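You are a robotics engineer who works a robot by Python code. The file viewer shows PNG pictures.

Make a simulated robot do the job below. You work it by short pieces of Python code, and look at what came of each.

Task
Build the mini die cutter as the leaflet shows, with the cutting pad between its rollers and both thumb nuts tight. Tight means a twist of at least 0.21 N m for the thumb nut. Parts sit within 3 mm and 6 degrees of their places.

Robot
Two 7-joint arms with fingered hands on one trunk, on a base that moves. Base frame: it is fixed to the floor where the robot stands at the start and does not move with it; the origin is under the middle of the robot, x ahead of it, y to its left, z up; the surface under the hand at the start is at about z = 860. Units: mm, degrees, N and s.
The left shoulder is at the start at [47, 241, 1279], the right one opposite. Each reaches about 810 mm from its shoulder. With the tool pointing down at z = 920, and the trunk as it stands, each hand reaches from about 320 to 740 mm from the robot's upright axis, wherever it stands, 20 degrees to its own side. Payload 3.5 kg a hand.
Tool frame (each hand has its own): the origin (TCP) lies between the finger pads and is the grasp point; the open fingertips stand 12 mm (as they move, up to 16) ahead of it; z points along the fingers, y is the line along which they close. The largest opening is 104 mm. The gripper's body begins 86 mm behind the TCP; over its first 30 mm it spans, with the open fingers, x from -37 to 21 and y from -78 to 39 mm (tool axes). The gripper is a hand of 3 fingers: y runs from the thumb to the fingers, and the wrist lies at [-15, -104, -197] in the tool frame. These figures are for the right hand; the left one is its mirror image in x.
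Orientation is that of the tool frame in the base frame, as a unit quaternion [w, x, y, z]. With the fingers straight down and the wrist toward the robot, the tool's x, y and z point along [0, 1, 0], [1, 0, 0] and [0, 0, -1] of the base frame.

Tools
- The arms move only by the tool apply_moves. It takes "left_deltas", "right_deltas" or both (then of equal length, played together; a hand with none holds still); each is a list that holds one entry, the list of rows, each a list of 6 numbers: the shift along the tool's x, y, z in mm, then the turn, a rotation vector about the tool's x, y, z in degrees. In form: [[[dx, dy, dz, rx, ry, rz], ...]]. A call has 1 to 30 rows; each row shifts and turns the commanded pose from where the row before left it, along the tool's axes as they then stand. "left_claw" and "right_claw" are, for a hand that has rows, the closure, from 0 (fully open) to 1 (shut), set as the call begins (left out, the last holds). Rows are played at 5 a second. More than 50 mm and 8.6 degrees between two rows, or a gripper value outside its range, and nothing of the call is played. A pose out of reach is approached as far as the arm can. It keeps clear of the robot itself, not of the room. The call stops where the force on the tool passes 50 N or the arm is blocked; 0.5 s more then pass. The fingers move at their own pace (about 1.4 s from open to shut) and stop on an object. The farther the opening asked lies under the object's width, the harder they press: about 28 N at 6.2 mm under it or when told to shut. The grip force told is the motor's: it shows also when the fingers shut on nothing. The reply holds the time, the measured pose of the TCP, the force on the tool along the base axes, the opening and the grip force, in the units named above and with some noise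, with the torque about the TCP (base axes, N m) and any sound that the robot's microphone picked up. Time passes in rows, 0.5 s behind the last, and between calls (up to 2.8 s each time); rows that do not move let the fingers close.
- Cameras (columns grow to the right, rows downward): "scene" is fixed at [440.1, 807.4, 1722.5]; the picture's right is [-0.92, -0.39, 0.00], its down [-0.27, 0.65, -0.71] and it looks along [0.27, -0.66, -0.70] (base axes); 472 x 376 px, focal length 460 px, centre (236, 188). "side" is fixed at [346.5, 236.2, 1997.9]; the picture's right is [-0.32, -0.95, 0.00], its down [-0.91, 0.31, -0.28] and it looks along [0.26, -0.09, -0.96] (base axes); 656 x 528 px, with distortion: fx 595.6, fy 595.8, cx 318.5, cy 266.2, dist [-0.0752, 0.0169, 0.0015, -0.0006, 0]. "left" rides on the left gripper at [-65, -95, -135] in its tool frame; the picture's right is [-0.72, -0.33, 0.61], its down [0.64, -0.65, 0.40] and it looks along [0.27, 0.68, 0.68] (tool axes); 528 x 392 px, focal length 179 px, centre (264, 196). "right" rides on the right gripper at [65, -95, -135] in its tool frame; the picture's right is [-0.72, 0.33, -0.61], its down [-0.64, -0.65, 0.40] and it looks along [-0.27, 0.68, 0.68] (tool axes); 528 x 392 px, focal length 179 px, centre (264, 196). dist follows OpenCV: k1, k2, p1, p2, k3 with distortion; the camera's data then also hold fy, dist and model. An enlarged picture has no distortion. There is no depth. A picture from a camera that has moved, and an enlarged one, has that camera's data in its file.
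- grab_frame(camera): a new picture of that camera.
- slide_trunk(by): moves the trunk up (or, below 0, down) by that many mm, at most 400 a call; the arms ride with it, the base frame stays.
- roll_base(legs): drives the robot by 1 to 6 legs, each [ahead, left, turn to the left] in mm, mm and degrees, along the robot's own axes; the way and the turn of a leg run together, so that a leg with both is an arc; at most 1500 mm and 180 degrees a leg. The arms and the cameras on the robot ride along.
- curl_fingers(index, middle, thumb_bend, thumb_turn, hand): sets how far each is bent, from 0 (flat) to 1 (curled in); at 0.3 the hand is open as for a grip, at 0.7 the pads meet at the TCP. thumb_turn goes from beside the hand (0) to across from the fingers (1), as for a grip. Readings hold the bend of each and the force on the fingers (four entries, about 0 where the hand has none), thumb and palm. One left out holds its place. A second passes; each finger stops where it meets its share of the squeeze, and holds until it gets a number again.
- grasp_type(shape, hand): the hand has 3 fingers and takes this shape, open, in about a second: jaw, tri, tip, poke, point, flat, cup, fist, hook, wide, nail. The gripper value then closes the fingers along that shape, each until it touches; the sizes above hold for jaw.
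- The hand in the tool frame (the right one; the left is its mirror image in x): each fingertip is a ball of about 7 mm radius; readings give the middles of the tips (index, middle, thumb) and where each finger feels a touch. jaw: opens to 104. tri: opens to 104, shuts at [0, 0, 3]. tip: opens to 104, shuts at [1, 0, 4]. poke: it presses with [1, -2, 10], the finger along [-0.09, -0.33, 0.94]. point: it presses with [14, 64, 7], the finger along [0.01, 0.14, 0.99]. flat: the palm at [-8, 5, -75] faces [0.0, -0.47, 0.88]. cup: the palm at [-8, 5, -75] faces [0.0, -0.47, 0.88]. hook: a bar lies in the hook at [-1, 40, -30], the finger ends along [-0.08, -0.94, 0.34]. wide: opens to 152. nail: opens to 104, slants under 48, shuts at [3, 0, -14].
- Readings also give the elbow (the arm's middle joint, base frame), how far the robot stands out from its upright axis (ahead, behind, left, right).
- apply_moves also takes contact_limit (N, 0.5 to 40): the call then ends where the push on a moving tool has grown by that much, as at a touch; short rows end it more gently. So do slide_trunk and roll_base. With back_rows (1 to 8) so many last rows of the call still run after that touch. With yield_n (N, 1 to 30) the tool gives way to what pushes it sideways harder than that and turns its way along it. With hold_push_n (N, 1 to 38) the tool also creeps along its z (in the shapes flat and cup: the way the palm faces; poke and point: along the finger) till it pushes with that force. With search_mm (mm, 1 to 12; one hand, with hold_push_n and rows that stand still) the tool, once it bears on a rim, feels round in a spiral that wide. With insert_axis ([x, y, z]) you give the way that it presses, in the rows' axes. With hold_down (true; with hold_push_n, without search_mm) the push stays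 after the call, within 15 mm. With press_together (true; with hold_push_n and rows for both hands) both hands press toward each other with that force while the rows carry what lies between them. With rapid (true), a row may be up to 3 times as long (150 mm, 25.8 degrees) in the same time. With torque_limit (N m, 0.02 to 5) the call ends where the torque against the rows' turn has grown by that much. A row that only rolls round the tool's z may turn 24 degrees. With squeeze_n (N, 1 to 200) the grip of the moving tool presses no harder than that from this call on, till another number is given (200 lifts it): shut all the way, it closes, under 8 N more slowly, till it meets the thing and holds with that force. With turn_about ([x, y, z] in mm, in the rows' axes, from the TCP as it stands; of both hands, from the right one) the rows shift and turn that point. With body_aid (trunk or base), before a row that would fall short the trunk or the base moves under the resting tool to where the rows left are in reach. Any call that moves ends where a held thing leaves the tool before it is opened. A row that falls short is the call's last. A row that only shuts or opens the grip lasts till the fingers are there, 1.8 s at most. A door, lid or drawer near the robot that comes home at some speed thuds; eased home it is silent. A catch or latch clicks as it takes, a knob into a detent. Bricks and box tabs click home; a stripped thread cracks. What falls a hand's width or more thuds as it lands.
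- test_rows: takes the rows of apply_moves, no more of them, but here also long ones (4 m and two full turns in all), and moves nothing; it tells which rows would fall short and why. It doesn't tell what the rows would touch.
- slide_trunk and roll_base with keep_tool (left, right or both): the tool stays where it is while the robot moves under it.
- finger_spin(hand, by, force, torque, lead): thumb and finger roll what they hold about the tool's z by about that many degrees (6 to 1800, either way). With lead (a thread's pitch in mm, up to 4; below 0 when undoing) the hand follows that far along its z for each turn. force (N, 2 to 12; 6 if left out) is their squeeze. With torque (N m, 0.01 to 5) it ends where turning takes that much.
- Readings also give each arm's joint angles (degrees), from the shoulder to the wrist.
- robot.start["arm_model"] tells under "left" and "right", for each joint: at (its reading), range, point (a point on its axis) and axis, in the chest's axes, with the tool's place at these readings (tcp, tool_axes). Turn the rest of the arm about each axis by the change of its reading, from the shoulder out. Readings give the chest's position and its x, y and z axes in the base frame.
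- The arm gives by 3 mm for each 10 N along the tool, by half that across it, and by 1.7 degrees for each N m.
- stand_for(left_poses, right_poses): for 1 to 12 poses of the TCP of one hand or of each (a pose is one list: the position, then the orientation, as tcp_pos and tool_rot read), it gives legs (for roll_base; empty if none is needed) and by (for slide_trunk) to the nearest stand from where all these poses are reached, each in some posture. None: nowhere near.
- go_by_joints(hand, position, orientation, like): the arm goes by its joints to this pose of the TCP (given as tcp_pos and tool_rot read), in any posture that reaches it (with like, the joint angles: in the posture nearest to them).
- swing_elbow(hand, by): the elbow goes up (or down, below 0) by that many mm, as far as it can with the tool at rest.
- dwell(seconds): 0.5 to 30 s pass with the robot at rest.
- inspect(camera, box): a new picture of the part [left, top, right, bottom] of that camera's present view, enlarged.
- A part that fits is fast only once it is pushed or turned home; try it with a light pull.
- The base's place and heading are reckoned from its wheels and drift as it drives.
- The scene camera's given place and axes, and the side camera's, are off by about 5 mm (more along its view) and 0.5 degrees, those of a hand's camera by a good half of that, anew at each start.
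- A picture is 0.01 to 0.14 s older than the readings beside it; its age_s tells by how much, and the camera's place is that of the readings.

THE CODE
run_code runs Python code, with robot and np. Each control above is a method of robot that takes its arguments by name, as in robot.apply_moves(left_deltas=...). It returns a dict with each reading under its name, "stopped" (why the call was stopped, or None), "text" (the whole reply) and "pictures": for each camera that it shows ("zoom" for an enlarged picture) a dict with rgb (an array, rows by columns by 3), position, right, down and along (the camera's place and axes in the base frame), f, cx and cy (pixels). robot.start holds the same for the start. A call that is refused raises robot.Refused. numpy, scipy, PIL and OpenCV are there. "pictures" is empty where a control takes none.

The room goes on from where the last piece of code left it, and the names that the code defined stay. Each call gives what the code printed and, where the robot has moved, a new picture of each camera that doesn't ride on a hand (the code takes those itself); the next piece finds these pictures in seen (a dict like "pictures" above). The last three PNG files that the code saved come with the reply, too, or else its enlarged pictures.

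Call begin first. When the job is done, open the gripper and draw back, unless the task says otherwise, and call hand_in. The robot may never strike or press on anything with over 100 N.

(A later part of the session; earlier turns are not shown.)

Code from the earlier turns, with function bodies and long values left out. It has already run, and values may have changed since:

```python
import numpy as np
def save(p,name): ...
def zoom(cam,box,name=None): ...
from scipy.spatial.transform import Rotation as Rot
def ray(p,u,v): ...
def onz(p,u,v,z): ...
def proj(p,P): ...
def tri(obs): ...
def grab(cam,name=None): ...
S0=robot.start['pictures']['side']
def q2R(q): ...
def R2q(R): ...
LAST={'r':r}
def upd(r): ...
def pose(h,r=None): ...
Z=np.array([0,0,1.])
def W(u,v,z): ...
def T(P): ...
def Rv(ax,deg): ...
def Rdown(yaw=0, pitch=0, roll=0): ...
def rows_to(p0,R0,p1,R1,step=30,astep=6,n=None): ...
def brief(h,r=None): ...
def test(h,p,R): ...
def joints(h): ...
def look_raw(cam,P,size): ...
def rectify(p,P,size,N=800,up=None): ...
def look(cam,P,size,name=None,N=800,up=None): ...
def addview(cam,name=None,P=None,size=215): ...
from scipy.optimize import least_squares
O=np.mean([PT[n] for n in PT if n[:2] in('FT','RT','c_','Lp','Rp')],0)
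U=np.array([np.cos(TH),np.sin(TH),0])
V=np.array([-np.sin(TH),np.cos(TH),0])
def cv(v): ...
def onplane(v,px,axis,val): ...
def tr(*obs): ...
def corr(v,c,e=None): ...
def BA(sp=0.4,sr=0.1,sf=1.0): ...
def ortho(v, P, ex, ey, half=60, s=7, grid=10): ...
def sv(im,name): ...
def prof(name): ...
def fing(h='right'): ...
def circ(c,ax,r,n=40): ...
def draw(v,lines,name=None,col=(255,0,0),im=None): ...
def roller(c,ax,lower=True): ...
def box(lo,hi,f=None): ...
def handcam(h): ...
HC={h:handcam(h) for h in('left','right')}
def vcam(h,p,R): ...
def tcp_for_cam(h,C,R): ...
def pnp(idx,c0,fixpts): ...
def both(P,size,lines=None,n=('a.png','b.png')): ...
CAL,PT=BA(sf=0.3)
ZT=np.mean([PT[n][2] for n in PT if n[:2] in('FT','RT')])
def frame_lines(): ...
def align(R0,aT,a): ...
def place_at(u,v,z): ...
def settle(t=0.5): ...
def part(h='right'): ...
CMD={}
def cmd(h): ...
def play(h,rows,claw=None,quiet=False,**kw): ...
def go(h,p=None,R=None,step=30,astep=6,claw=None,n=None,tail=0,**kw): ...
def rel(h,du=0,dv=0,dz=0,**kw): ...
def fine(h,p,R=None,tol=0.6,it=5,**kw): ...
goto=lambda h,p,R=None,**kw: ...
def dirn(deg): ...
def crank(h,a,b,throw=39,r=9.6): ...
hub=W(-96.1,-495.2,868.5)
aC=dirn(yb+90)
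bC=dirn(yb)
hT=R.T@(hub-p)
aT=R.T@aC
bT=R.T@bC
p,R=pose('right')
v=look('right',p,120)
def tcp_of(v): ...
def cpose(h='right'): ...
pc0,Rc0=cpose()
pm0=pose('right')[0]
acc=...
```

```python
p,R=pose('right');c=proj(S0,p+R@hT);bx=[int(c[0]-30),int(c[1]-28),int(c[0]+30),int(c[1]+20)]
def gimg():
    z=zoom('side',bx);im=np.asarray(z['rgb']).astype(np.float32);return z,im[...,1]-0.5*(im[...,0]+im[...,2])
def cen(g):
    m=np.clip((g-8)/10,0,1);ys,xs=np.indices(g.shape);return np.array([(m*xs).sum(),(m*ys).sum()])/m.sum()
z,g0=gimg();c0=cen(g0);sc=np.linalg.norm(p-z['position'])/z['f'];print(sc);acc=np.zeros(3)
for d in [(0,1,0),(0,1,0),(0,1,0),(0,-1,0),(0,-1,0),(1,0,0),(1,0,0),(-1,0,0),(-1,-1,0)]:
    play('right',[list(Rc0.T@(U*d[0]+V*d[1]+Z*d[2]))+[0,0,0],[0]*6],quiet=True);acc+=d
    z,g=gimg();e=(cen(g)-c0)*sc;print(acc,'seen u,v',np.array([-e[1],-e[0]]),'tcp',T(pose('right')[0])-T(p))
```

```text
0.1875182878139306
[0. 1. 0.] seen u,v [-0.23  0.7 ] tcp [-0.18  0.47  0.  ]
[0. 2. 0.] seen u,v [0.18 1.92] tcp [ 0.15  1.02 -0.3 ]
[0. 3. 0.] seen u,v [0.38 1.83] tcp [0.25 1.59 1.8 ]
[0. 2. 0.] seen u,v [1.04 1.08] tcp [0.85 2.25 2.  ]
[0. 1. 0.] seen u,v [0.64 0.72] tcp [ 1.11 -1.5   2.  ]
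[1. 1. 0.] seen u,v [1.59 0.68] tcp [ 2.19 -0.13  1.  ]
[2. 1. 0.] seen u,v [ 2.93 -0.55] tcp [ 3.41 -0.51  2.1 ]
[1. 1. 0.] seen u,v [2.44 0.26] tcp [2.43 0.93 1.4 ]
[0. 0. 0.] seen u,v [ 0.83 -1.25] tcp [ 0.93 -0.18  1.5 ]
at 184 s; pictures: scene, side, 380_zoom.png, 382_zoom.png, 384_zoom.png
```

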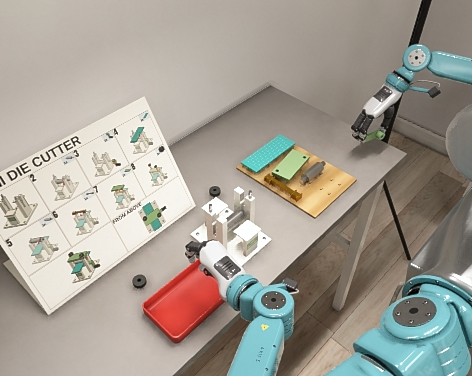

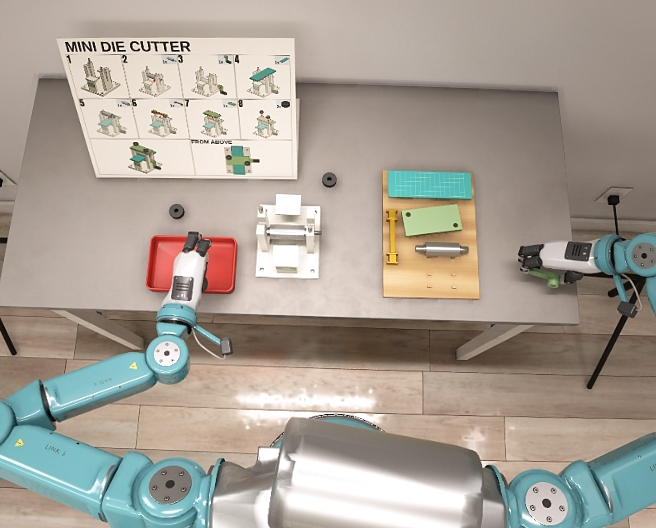

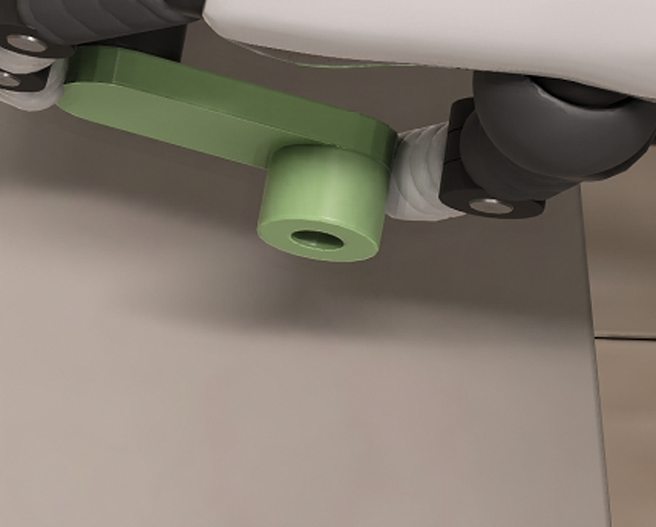

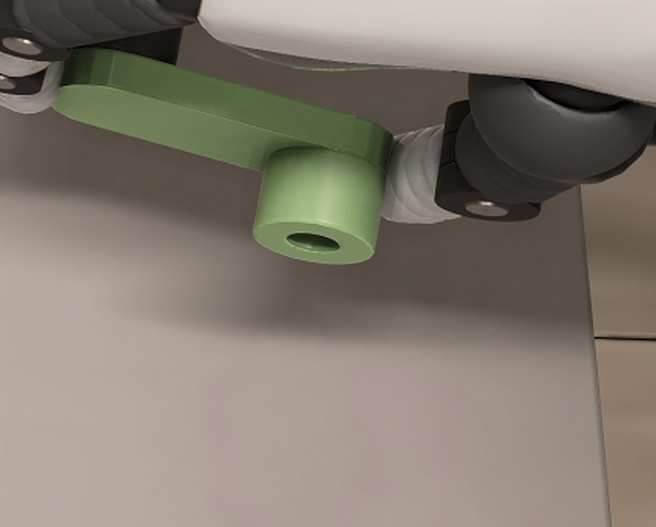

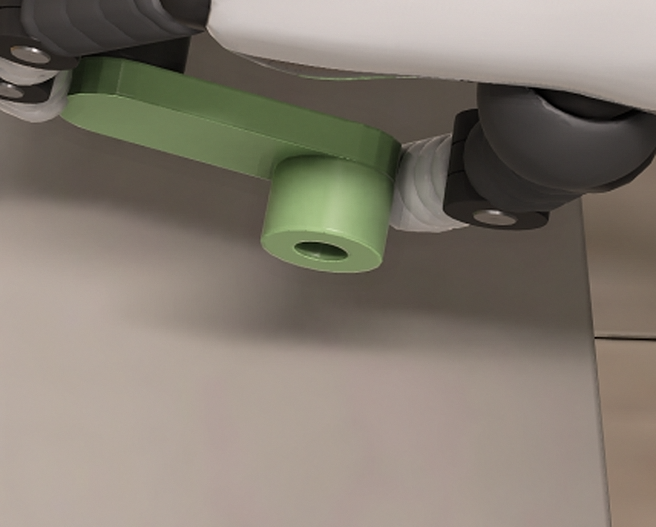

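```python
CMD.clear()
goto('right',W(-60,-430,1010),Rdown(40))
r=upd(robot.slide_trunk(by=120,keep_tool='both'));CMD.clear();brief('right');brief('left');print(r['chest position'])
R2=Rdown(-5,-45);P2=tcp_for_cam('left',W(-300,-65,965),R2);print(T(P2),proj(vcam('left',P2,R2),W(0,-70,918)))
test('left',W(-150,140,990),R2);test('left',P2,R2)
```

```text
right T [ -60.34 -430.92 1009.2 ] rot(UVZ) [-0.2  -0.29 39.91] F [ 0.04  0.45 -1.5 ] Tq [ 0.01 -0.01  0.01] open 51.4 grip 16.0 stop None
   > right joints allow a turn about the tool's z of: [170.0, -160.0]
right T [ -60.97 -430.95 1008.3 ] rot(UVZ) [-0.04 -0.26 40.17] F [ 0.57 -0.1   0.5 ] Tq [0.02 0.01 0.  ] open 51.3 grip 16.0 stop None
left T [-55.93 145.99 963.8 ] rot(UVZ) [ -1.13 -41.75  -2.77] F [ 0.78  0.19 -0.6 ] Tq [ 0.03 -0.01  0.  ] open 8.5 grip 0.0 stop None
[184.9, 238.8, 1280.1]
[-132.32  -14.42  936.72] [310.75 193.34]
every row is in reach
left fingertips at the last pose, as now bent (base frame): [[634.0, 341.0, 997.0], [641.0, 357.0, 998.0], [620.0, 355.0, 980.0]]
every row is in reach
left fingertips at the last pose, as now bent (base frame): [[595.0, 191.0, 944.0], [602.0, 206.0, 944.0], [581.0, 204.0, 927.0]]
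at 188 s; pictures: scene, side
```

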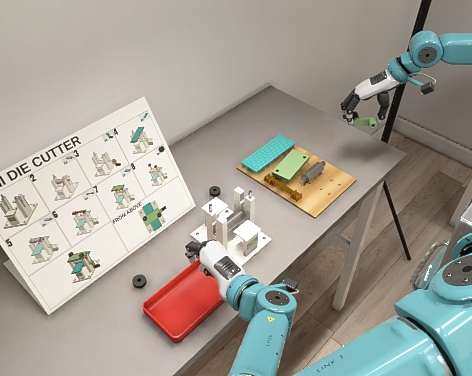

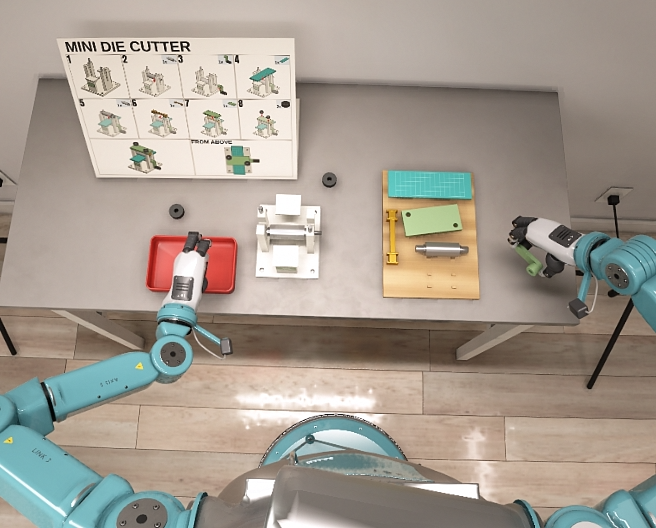

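```python
R2=Rdown(5,-45);P2=tcp_for_cam('left',W(-290,-60,958),R2);print(T(P2))
go('left',W(-135,140,985),R2);go('left',P2+Z*25,R2,step=20,contact_limit=6);go('left',P2,R2,step=10,contact_limit=5);joints('left')
ZS=ZT-14
def crank_pose(hubP,pitch=0):
    b=Rv(V,pitch)@U
    Mw=np.column_stack([V,b,np.cross(V,b)]);a=aT/np.linalg.norm(aT);bb=bT-a*(a@bT);bb/=np.linalg.norm(bb)
    R=Mw@np.column_stack([a,bb,np.cross(a,bb)]).T
    return hubP-R@hT,R
p,R=crank_pose(W(0,-110,1000));goto('right',p,R)
p,R=crank_pose(W(0,-88,ZS));go('right',p,R,step=10,contact_limit=4,tail=1);settle();joints('right');fing()
def three(P,size,lines=None):
    vs=[look(c,P,size) for c in('left','right','side')]
    for v,k in zip(vs,('a.png','b.png','c.png')): draw(v,lines or [],k)
    return vs
p,R=pose('right')
vl,vr,vs=three(W(10,-80,ZS),110)
```

```text
[-133.65   18.93  929.72]
left T [-135.27  142.92  985.5 ] rot(UVZ) [  1.86 -44.82   4.52] F [ 0.03 -0.63  0.  ] Tq [ 0.   -0.03  0.  ] open 8.5 grip 0.1 stop None
   > left joints allow a turn about the tool's z of: [70.0, -120.0]
left T [-133.58   17.96  955.2 ] rot(UVZ) [  1.86 -44.82   4.52] F [ 0.45 -0.04 -0.7 ] Tq [-0.05  0.01 -0.01] open 8.5 grip 0.1 stop None
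   > left joints allow a turn about the tool's z of: [310.0, -100.0]
left T [-133.27   17.98  930.2 ] rot(UVZ) [  1.76 -44.76   4.52] F [ 0.78  0.19 -0.3 ] Tq [ 0.   -0.03  0.  ] open 8.5 grip 0.0 stop None
   > left joints allow a turn about the tool's z of: [310.0, -100.0]
left [38.2, 39.0, -95.8, 120.9, -50.7, -92.9, 100.0] elbow [-363.9  285.6 1070.2]
right T [  19.92 -131.54 1001.6 ] rot(UVZ) [ 0.   0.  -7.2] F [-0.45 -0.49 -1.5 ] Tq [-0.01  0.01  0.  ] open 51.3 grip 15.8 stop None
   > right joints allow a turn about the tool's z of: [60.0, -110.0]
right T [  20.74 -109.06  922.6 ] rot(UVZ) [ 0.25 -0.04 -6.95] F [-0.34 -0.24  0.2 ] Tq [-0.02  0.02  0.  ] open 50.8 grip 16.1 stop None
   > right joints allow a turn about the tool's z of: [40.0, -90.0]
right [70.3, 3.4, -85.0, 68.6, 30.0, -75.0, 79.2] elbow [-223.71 -351.59 1161.1 ]
tips [[4.4, 29.9, 3.3], [-10.4, 31.5, 3.6], [-0.3, -36.4, 3.8]] ff [9.5, 6.7, 0.1, 0.0, 16.2, 0.0] bend [0.52, 0.51, 0.5, 1.0] {'right_touch': [[4.9, 26.1, 4.1], [-10.8, 26.3, 2.9], [0.7, -31.3, 1.8]]}
at 203 s; pictures: scene, side, a.png, b.png, c.png
```

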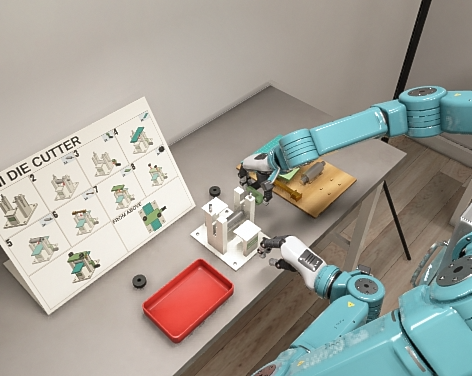

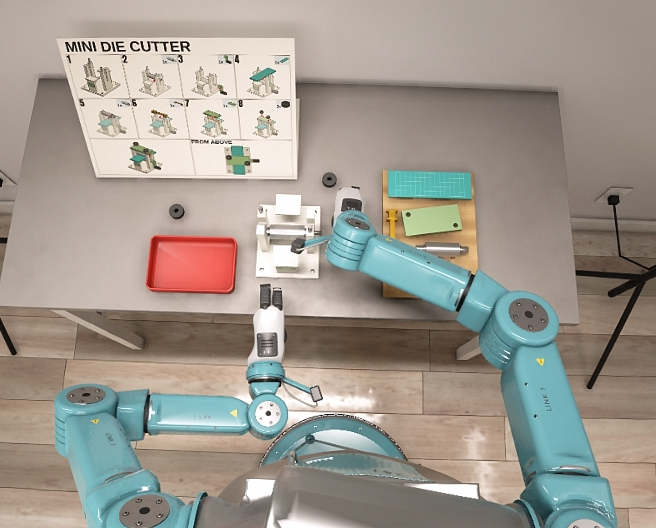

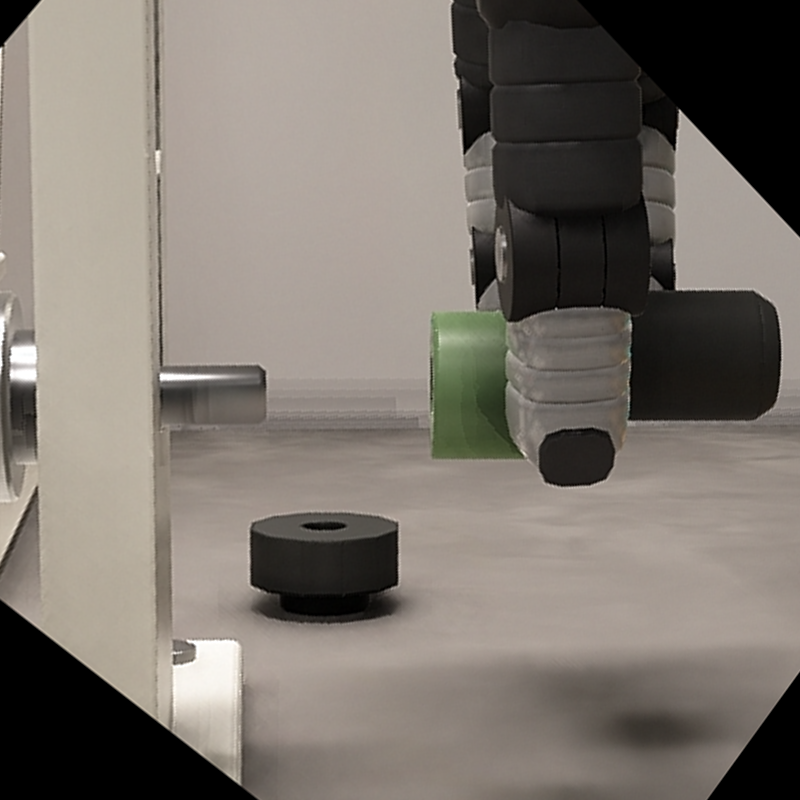

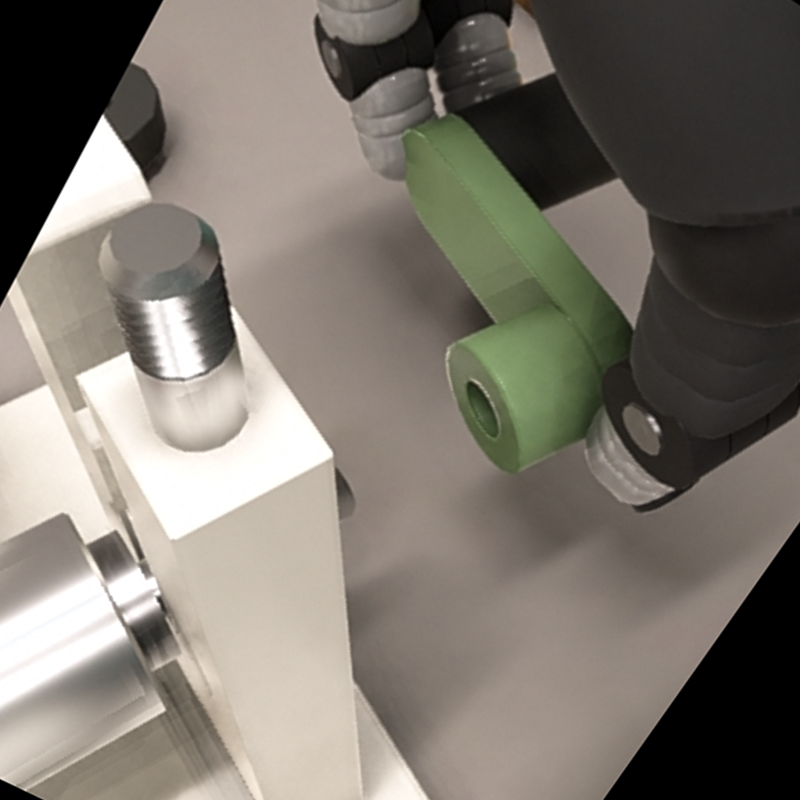

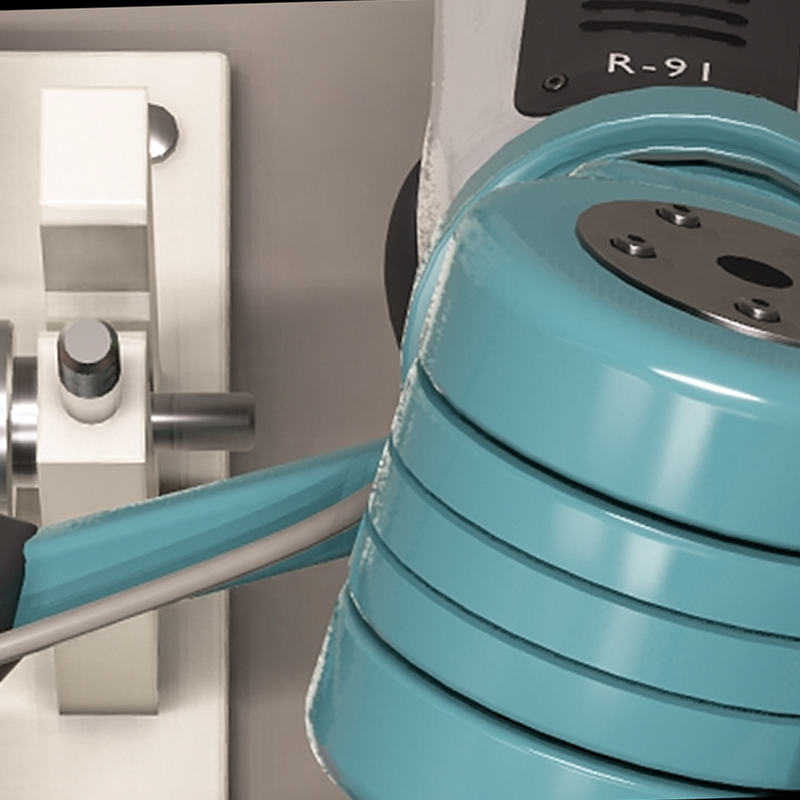

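```python
def anchor(v,clicks,pts=None):
    # shift the view's place so that known points fall on their pixels
    pts=pts or PT
    def res(e):
        w=dict(cv(v));w['position']=w['position']+e
        return np.concatenate([proj(w,pts[n] if isinstance(n,str) else W(*n))-px for n,px in clicks.items()]+[e/0.7*1.5])
    s=least_squares(res,np.zeros(3));print('anchor',T(O+s.x),s.fun[:-3])
    w=dict(v);w['position']=np.array(v['position'])+s.x;return w
vr=anchor(vr,dict(Rp_nl=(175,541),Rp_nr=(333,458),sR=(157,233)))
print('shaft end left view',onplane(vl,(266,394),'u',0),'side view',onplane(vs,(255,421),'z',ZS))
hb,e=tr((vl,(431,385)),(vr,(482,409)));print('bore',hb,e)
p,R=pose('right');print('expected',T(p+R@hT))
L=crank(W(*hb),R@aT,R@bT)+roller(W(0,0,ZS),V)+frame_lines()
draw(vl,L,'a.png');draw(vr,L,'b.png');
```

```text
anchor [ 0.89 -0.29 -1.39] [-2.65 -2.2   4.77 -3.93 -1.74  5.17]
shaft end left view [  0.   -65.94 916.87] side view [  0.39 -65.55 918.04]
bore [  1.14 -88.02 917.64] [0.1, 0.1]
expected [  0.87 -88.13 918.6 ]
at 203 s; pictures: a.png, b.png
```

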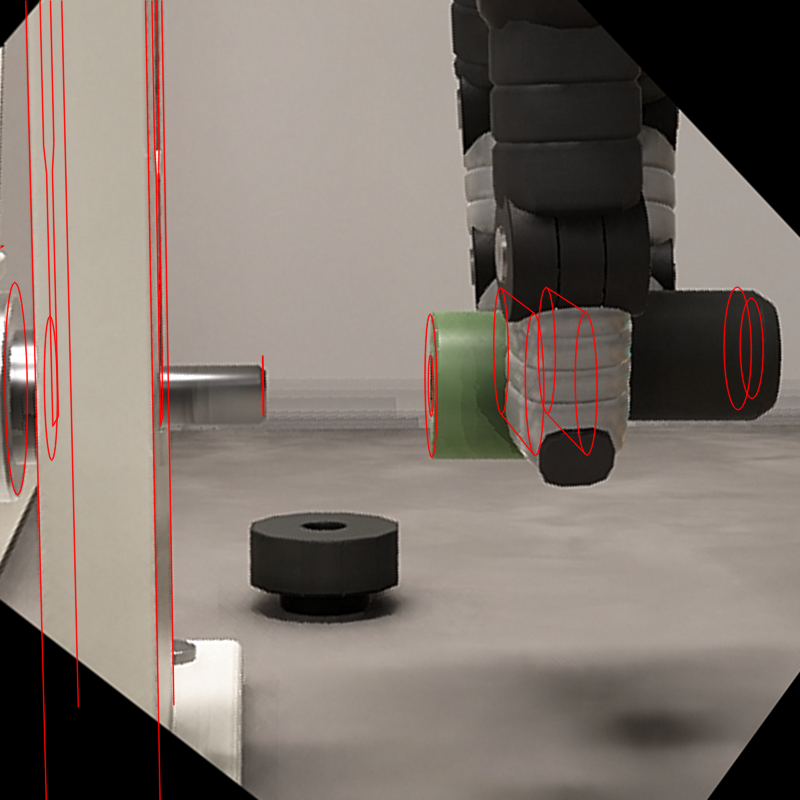

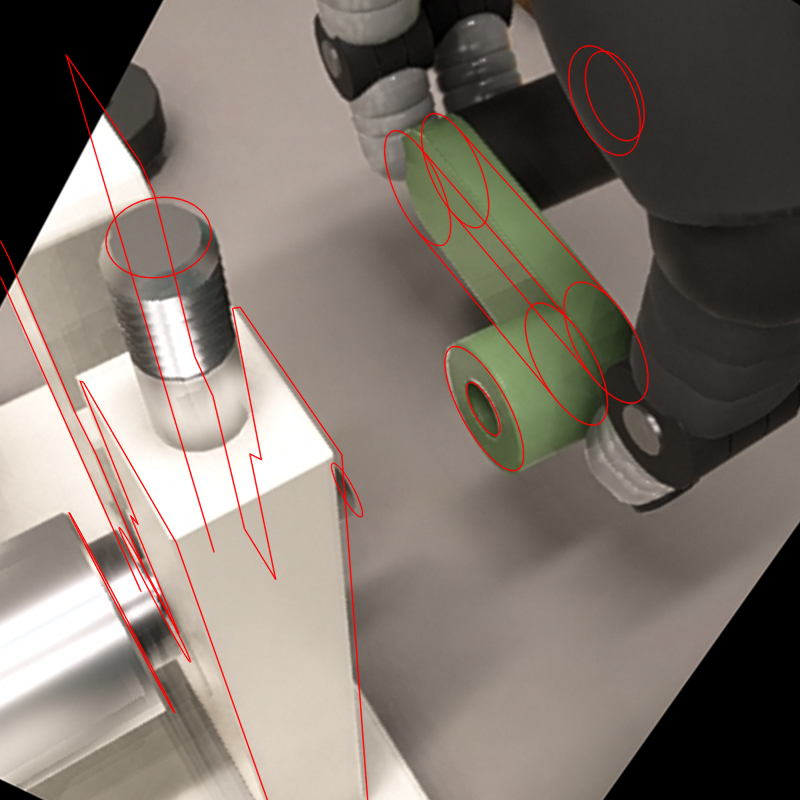

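```python
a=Rv(Z,-3.8)@R@aT;b=Rv(Z,-3.8)@R@bT
L=crank(W(*hb),a,b);draw(vr,L,'c.png')
pc,Rc=cmd('right');print(T(pc),T(p))
hT=Rc.T@(W(*hb)-pc);aT=Rc.T@a;bT=Rc.T@b;ZS=917.0
p,R=crank_pose(W(0.2,-69,ZS));go('right',p,R,step=4,contact_limit=3,tail=1);settle()
vl,vr=both(W(10,-72,ZS),90)
```

```text
[  20.06 -108.94  922.23] [  20.61 -109.    922.6 ]
right T [ 20.61 -88.87 920.6 ] rot(UVZ) [-0.09  0.06 -3.13] F [-0.12 -0.26 -0.8 ] Tq [0.01 0.01 0.  ] open 51.5 grip 15.9 stop None
   > right joints allow a turn about the tool's z of: [40.0, -90.0]
at 205 s; pictures: scene, side, c.png, a.png, b.png
```

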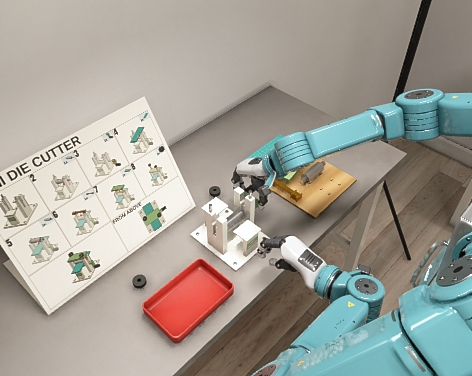

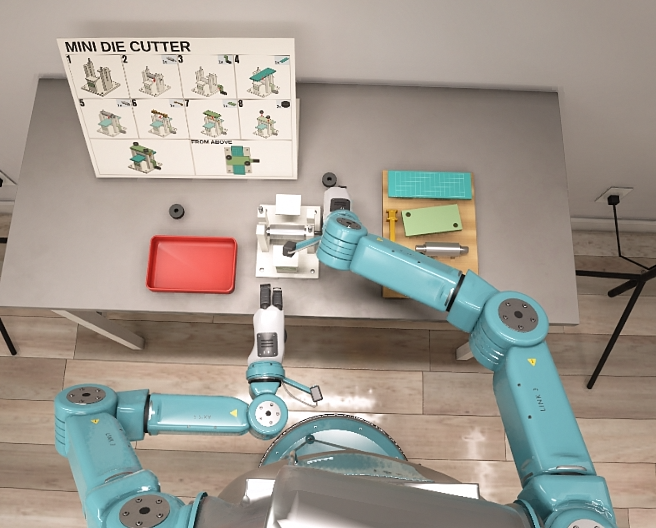

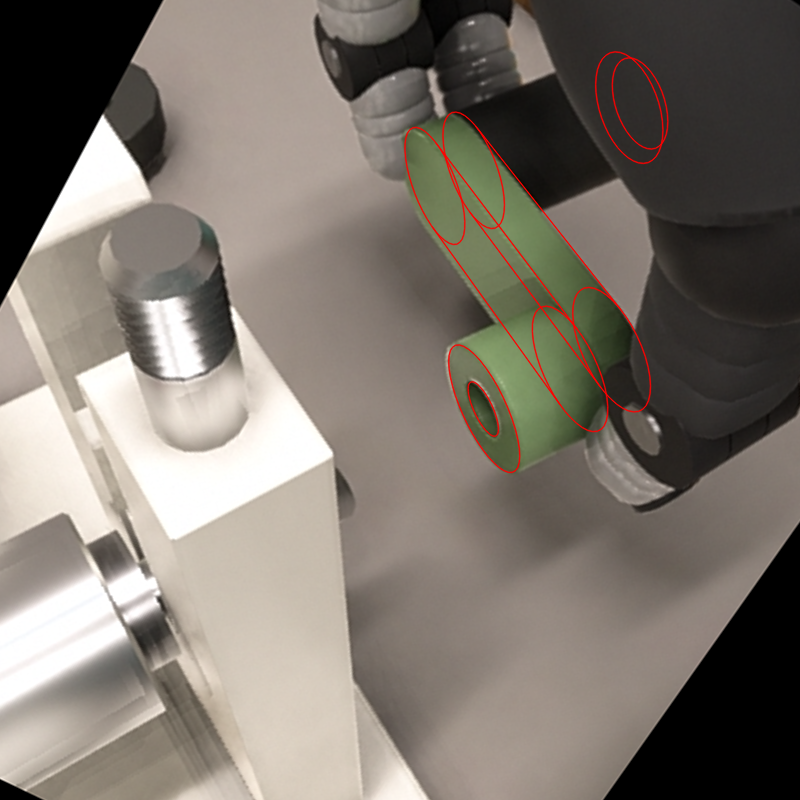

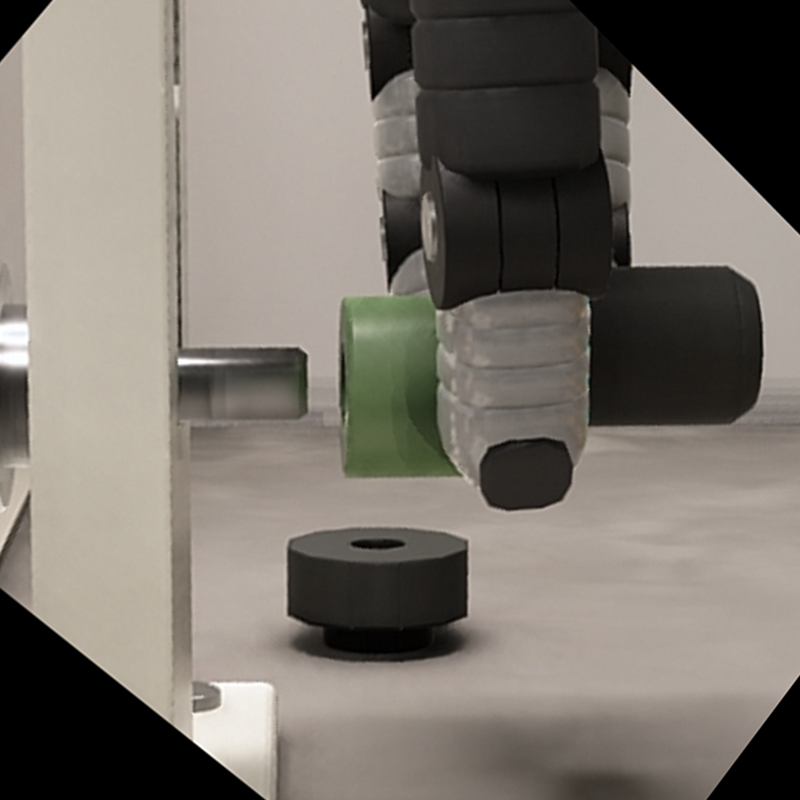

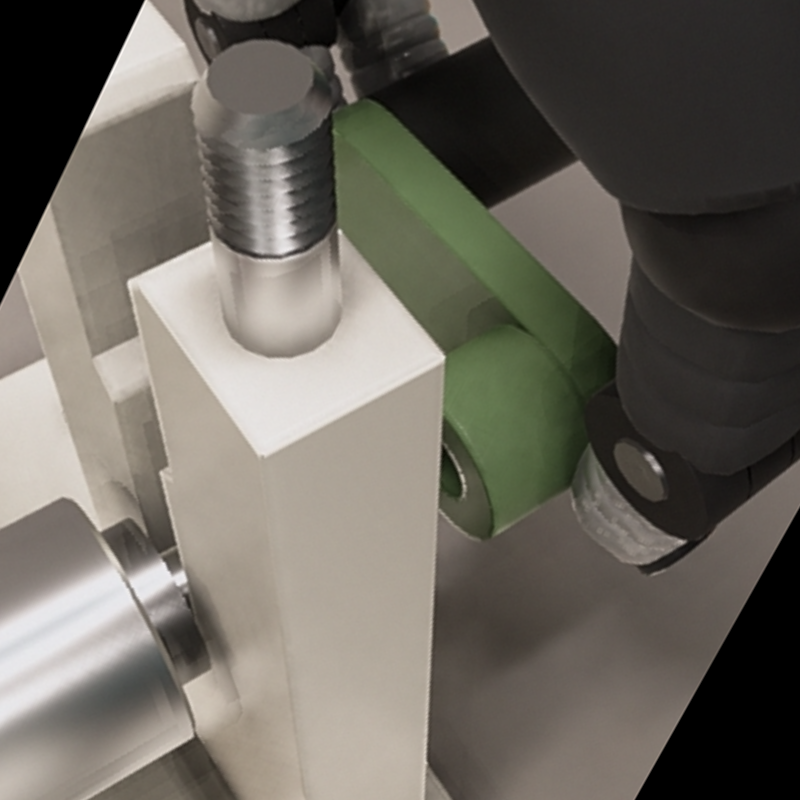

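```python
rel('right',0,0,0.3,quiet=True)
rel('right',0,10,0,step=0.7,contact_limit=5);settle();brief('right');fing()
vl,vr=both(W(10,-68,ZS),90)
```

```text
right T [ 22.02 -79.98 921.4 ] rot(UVZ) [ 0.06  0.09 -3.13] F [-0.26  0.12 -0.4 ] Tq [-0.03 -0.01  0.01] open 51.3 grip 15.8 stop None
   > right joints allow a turn about the tool's z of: [40.0, -80.0]
right T [ 22.02 -79.98 921.4 ] rot(UVZ) [ 0.06  0.09 -3.13] F [-0.23 -0.52 -0.4 ] Tq [-0.   -0.02  0.02] open 51.3 grip 15.5 stop None
tips [[6.5, 30.3, 4.3], [-10.4, 31.5, 3.6], [-0.2, -35.9, 3.0]] ff [10.3, 6.1, 0.0, 0.0, 16.5, 0.0] bend [0.52, 0.51, 0.5, 1.0] {'right_touch': [[4.7, 26.4, 2.6], [-10.5, 27.2, 3.0], [-0.1, -32.4, 1.9]]}
at 209 s; pictures: scene, side, a.png, b.png
```

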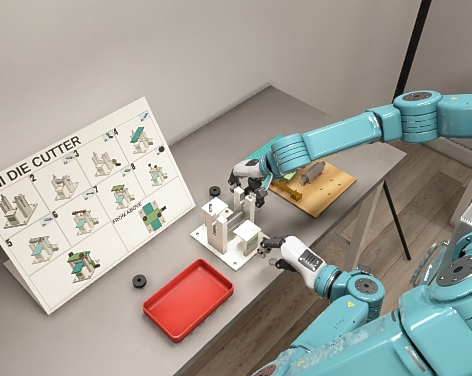

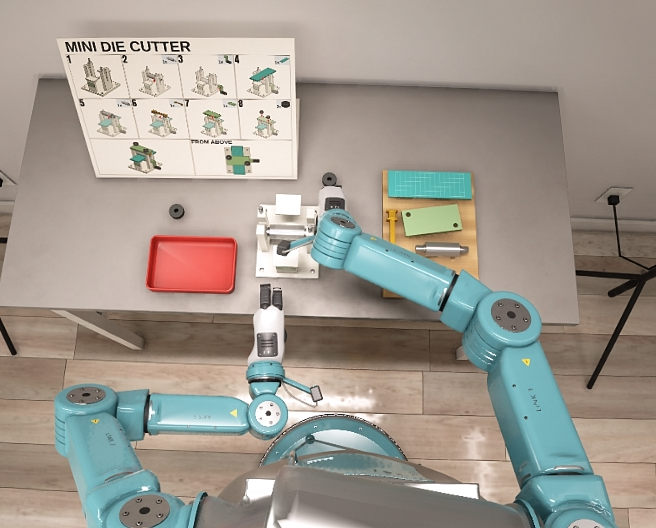

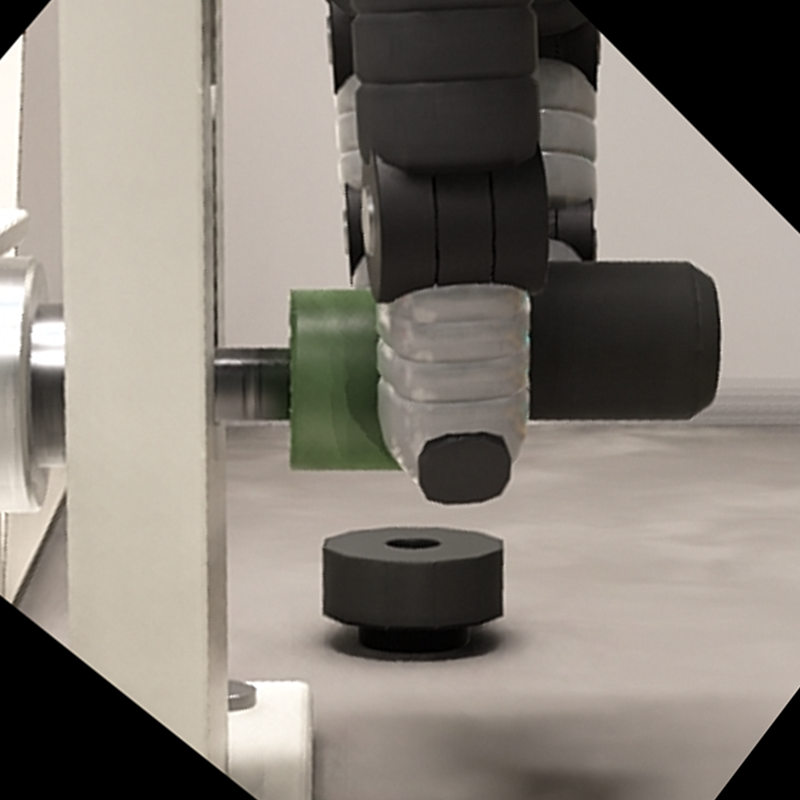

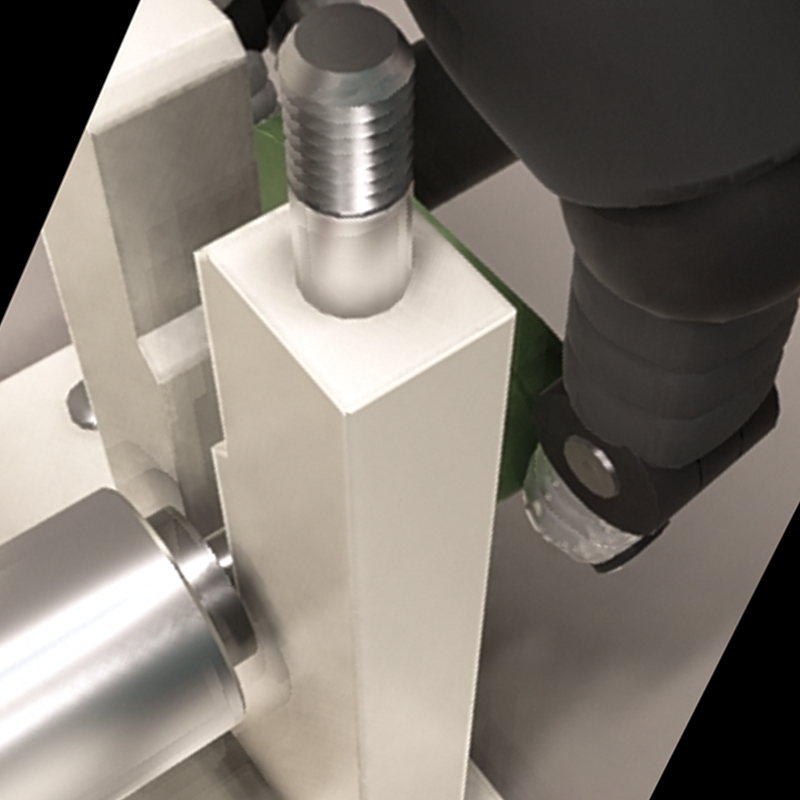

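```python
rel('right',0,9,-0.3,step=0.6,contact_limit=8);settle();brief('right');fing()
vl=look('left',W(10,-68,ZS),90,'a.png');look('left',W(0,-55,970),180,'b.png');
```

```text
right T [ 21.88 -70.93 921.4 ] rot(UVZ) [-0.09  0.06 -3.13] F [-0.11 -2.51 -1.4 ] Tq [0.03 0.01 0.  ] open 51.3 grip 16.2 stop None
   > right joints allow a turn about the tool's z of: [30.0, -80.0]
   > heard: snap
right T [ 22.85 -72.06 921.1 ] rot(UVZ) [-0.09  0.06 -3.39] F [ 1.12 -4.6  -0.8 ] Tq [-0.03 -0.03 -0.07] open 51.3 grip 15.8 stop None
tips [[6.5, 30.3, 4.3], [-10.4, 31.5, 3.6], [-0.2, -35.9, 3.0]] ff [10.5, 5.8, 0.0, 0.0, 15.7, 0.0] bend [0.52, 0.51, 0.5, 1.0] {'right_touch': [[5.1, 26.2, 3.4], [-10.4, 27.0, 3.1], [-0.3, -32.2, 1.4]]}
at 213 s; pictures: scene, side, a.png, b.png
```

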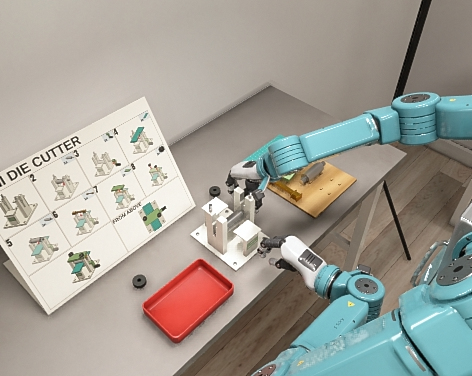

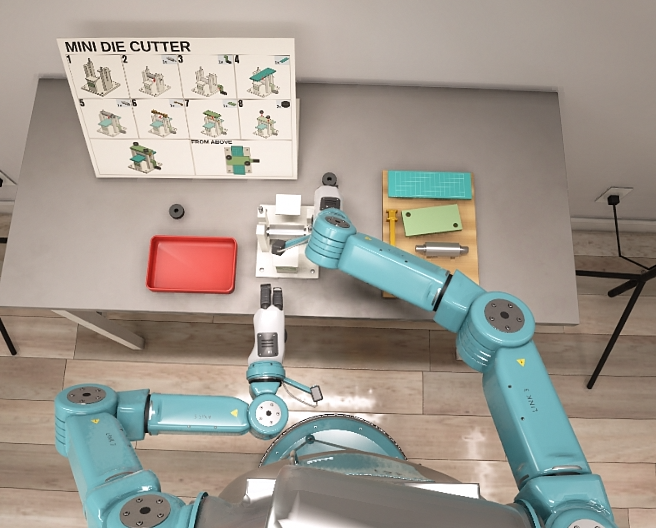

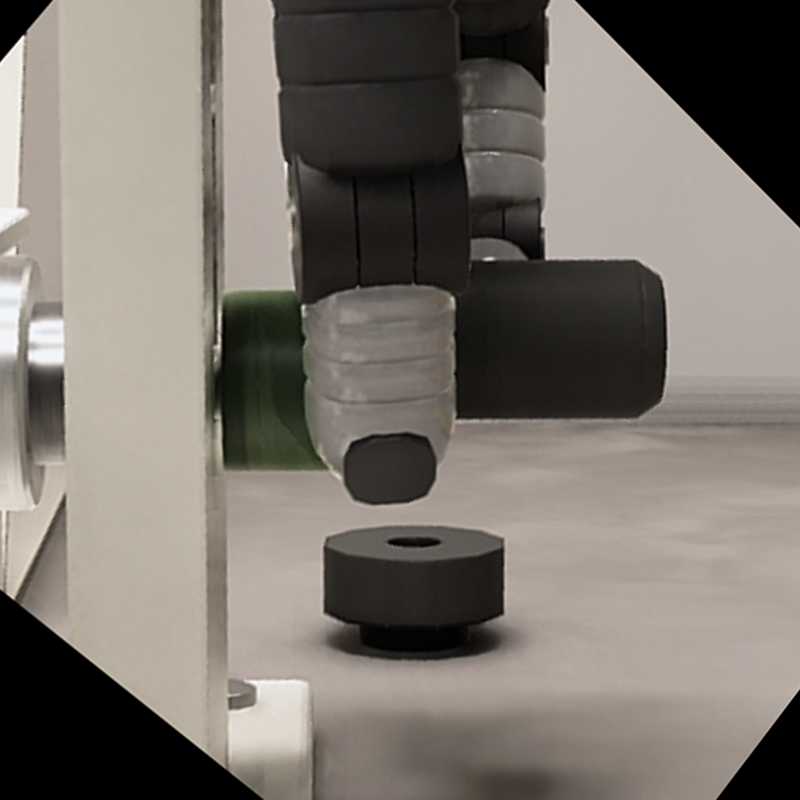

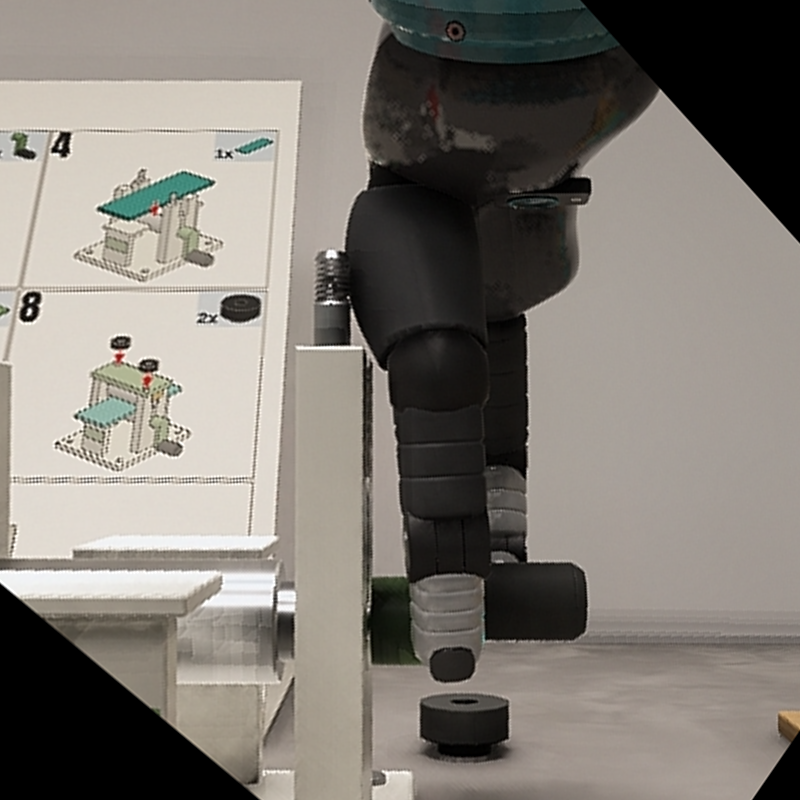

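```python
rel('right',0,-4,0,step=0.5,contact_limit=9);settle();brief('right')
look('left',W(10,-68,ZS),90,'a.png')
```

```text
right T [ 22.48 -73.06 920.6 ] rot(UVZ) [ 0.06  0.09 -3.29] F [ 0.11 -2.53 -1.  ] Tq [-0.02  0.03 -0.04] open 51.3 grip 16.1 stop None
   > right joints allow a turn about the tool's z of: [30.0, -80.0]
right T [ 22.51 -73.15 920.6 ] rot(UVZ) [ 0.06  0.09 -3.13] F [-0.38 -0.68 -0.7 ] Tq [-0.01 -0.01 -0.03] open 51.3 grip 15.4 stop None
at 215 s; pictures: scene, side, a.png
```

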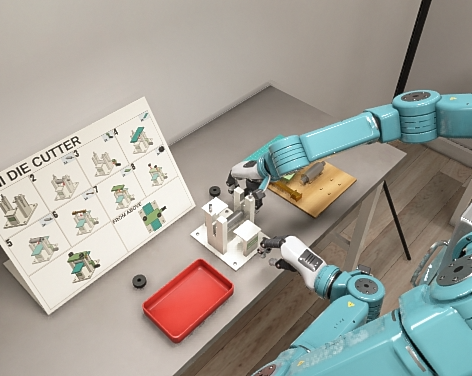

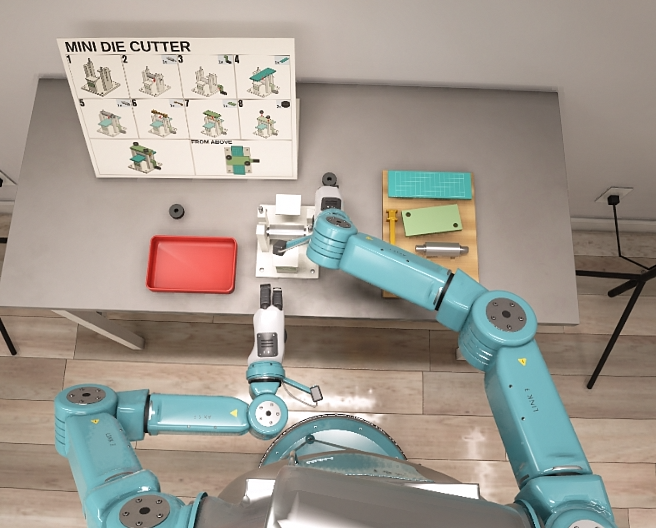

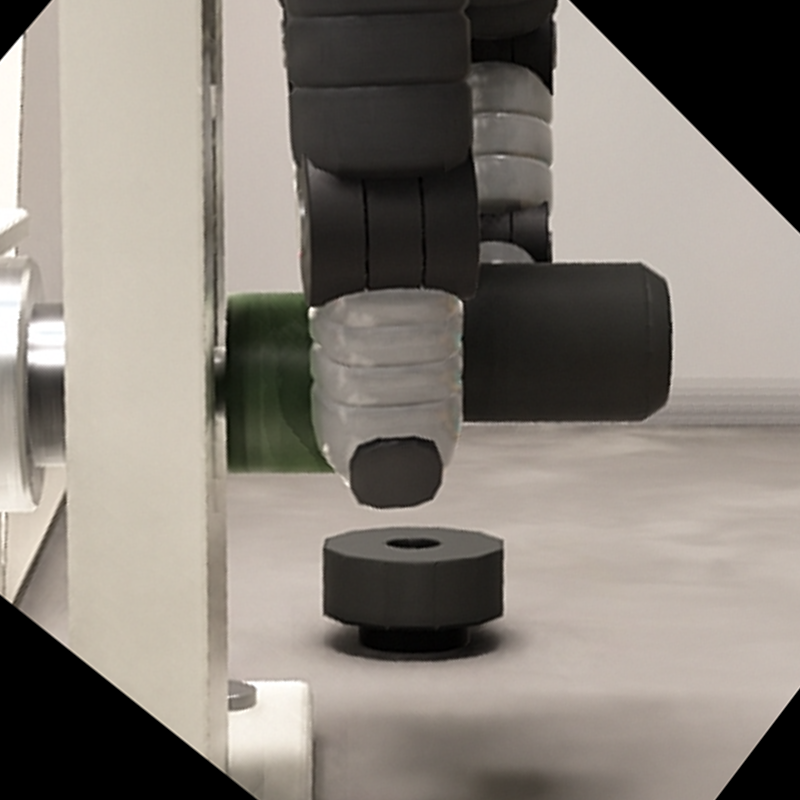

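```python
rel('right',0,-3,0,step=0.5,contact_limit=5);settle(1);brief('right')
look('left',W(10,-68,ZS),90,'a.png');
```

```text
right T [ 20.62 -75.48 920.8 ] rot(UVZ) [ 0.06  0.09 -3.13] F [ 0.59  0.98 -0.7 ] Tq [ 0.02 -0.02 -0.02] open 51.3 grip 15.9 stop None
   > right joints allow a turn about the tool's z of: [30.0, -80.0]
right T [ 20.62 -75.48 920.7 ] rot(UVZ) [ 0.06  0.09 -3.13] F [-0.28  1.29  0.  ] Tq [-0.02 -0.01 -0.06] open 51.3 grip 16.4 stop None
at 218 s; pictures: scene, side, a.png
```

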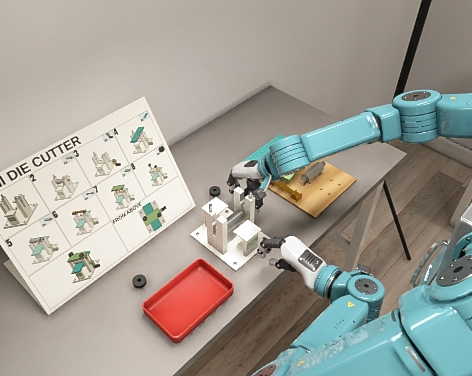

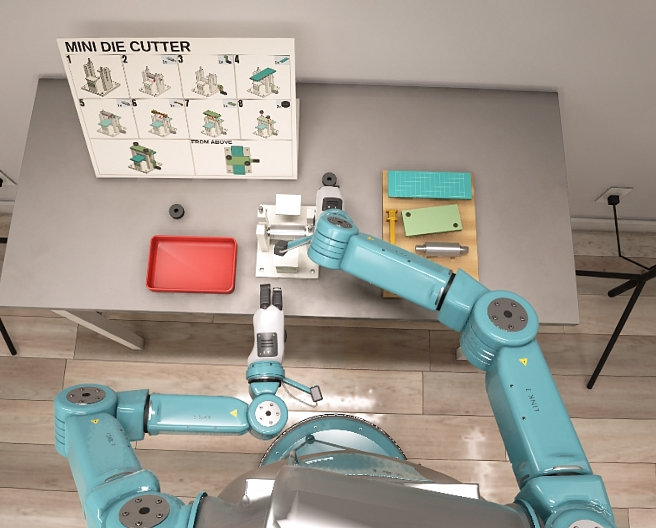

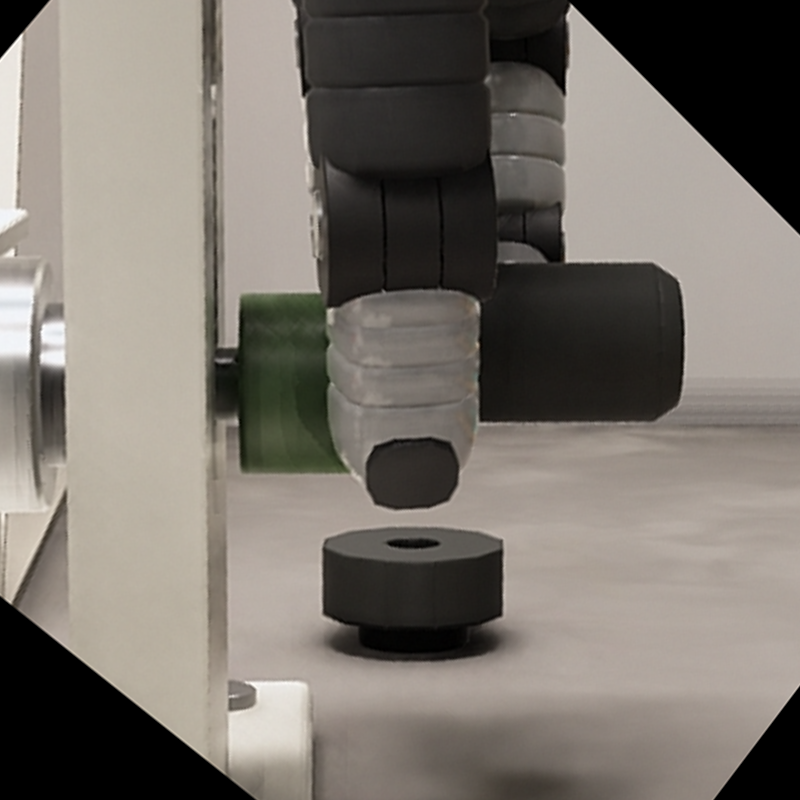

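```python
rel('right',0,1.8,0,step=0.5,contact_limit=5)
play('right',[[0]*6]*3,claw=0.33,squeeze_n=200);fing()
rel('right',0,-10,8,step=3,contact_limit=5);rel('right',0,-45,60,step=12);settle(1)
vl,vr,vs=three(W(5,-65,905),150)
```

```text
right T [ 20.55 -75.29 920.9 ] rot(UVZ) [-0.03  0.16 -3.13] F [ 0.1   1.43 -1.3 ] Tq [-0.02 -0.04 -0.08] open 51.3 grip 15.7 stop None
   > right joints allow a turn about the tool's z of: [30.0, -80.0]
right T [ 21.83 -75.55 922.7 ] rot(UVZ) [ 0.22  0.12 -3.13] F [-0.6  -0.12 -0.4 ] Tq [-0.02  0.02  0.  ] open 70.2 grip 0.0 stop None
   > right joints allow a turn about the tool's z of: [30.0, -80.0]
tips [[6.3, 42.1, 3.7], [-11.6, 42.2, 4.3], [0.5, -43.4, 2.2]] ff [0.0, 0.0, 0.1, 0.1, 0.0, 0.0] bend [0.44, 0.43, 0.43, 0.99] {}
right T [ 22.58 -84.79 929.5 ] rot(UVZ) [ 0.16  0.03 -3.13] F [-0.22  0.02  0.3 ] Tq [-0.02  0.    0.02] open 70.0 grip 0.1 stop None
   > right joints allow a turn about the tool's z of: [40.0, -90.0]
right T [  21.29 -128.98  989.1 ] rot(UVZ) [ 0.06  0.09 -3.13] F [ 0.44 -1.44  0.4 ] Tq [ 0.03  0.02 -0.01] open 70.1 grip 0.0 stop None
   > right joints allow a turn about the tool's z of: [60.0, -100.0]
at 225 s; pictures: scene, side, a.png, b.png, c.png
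```

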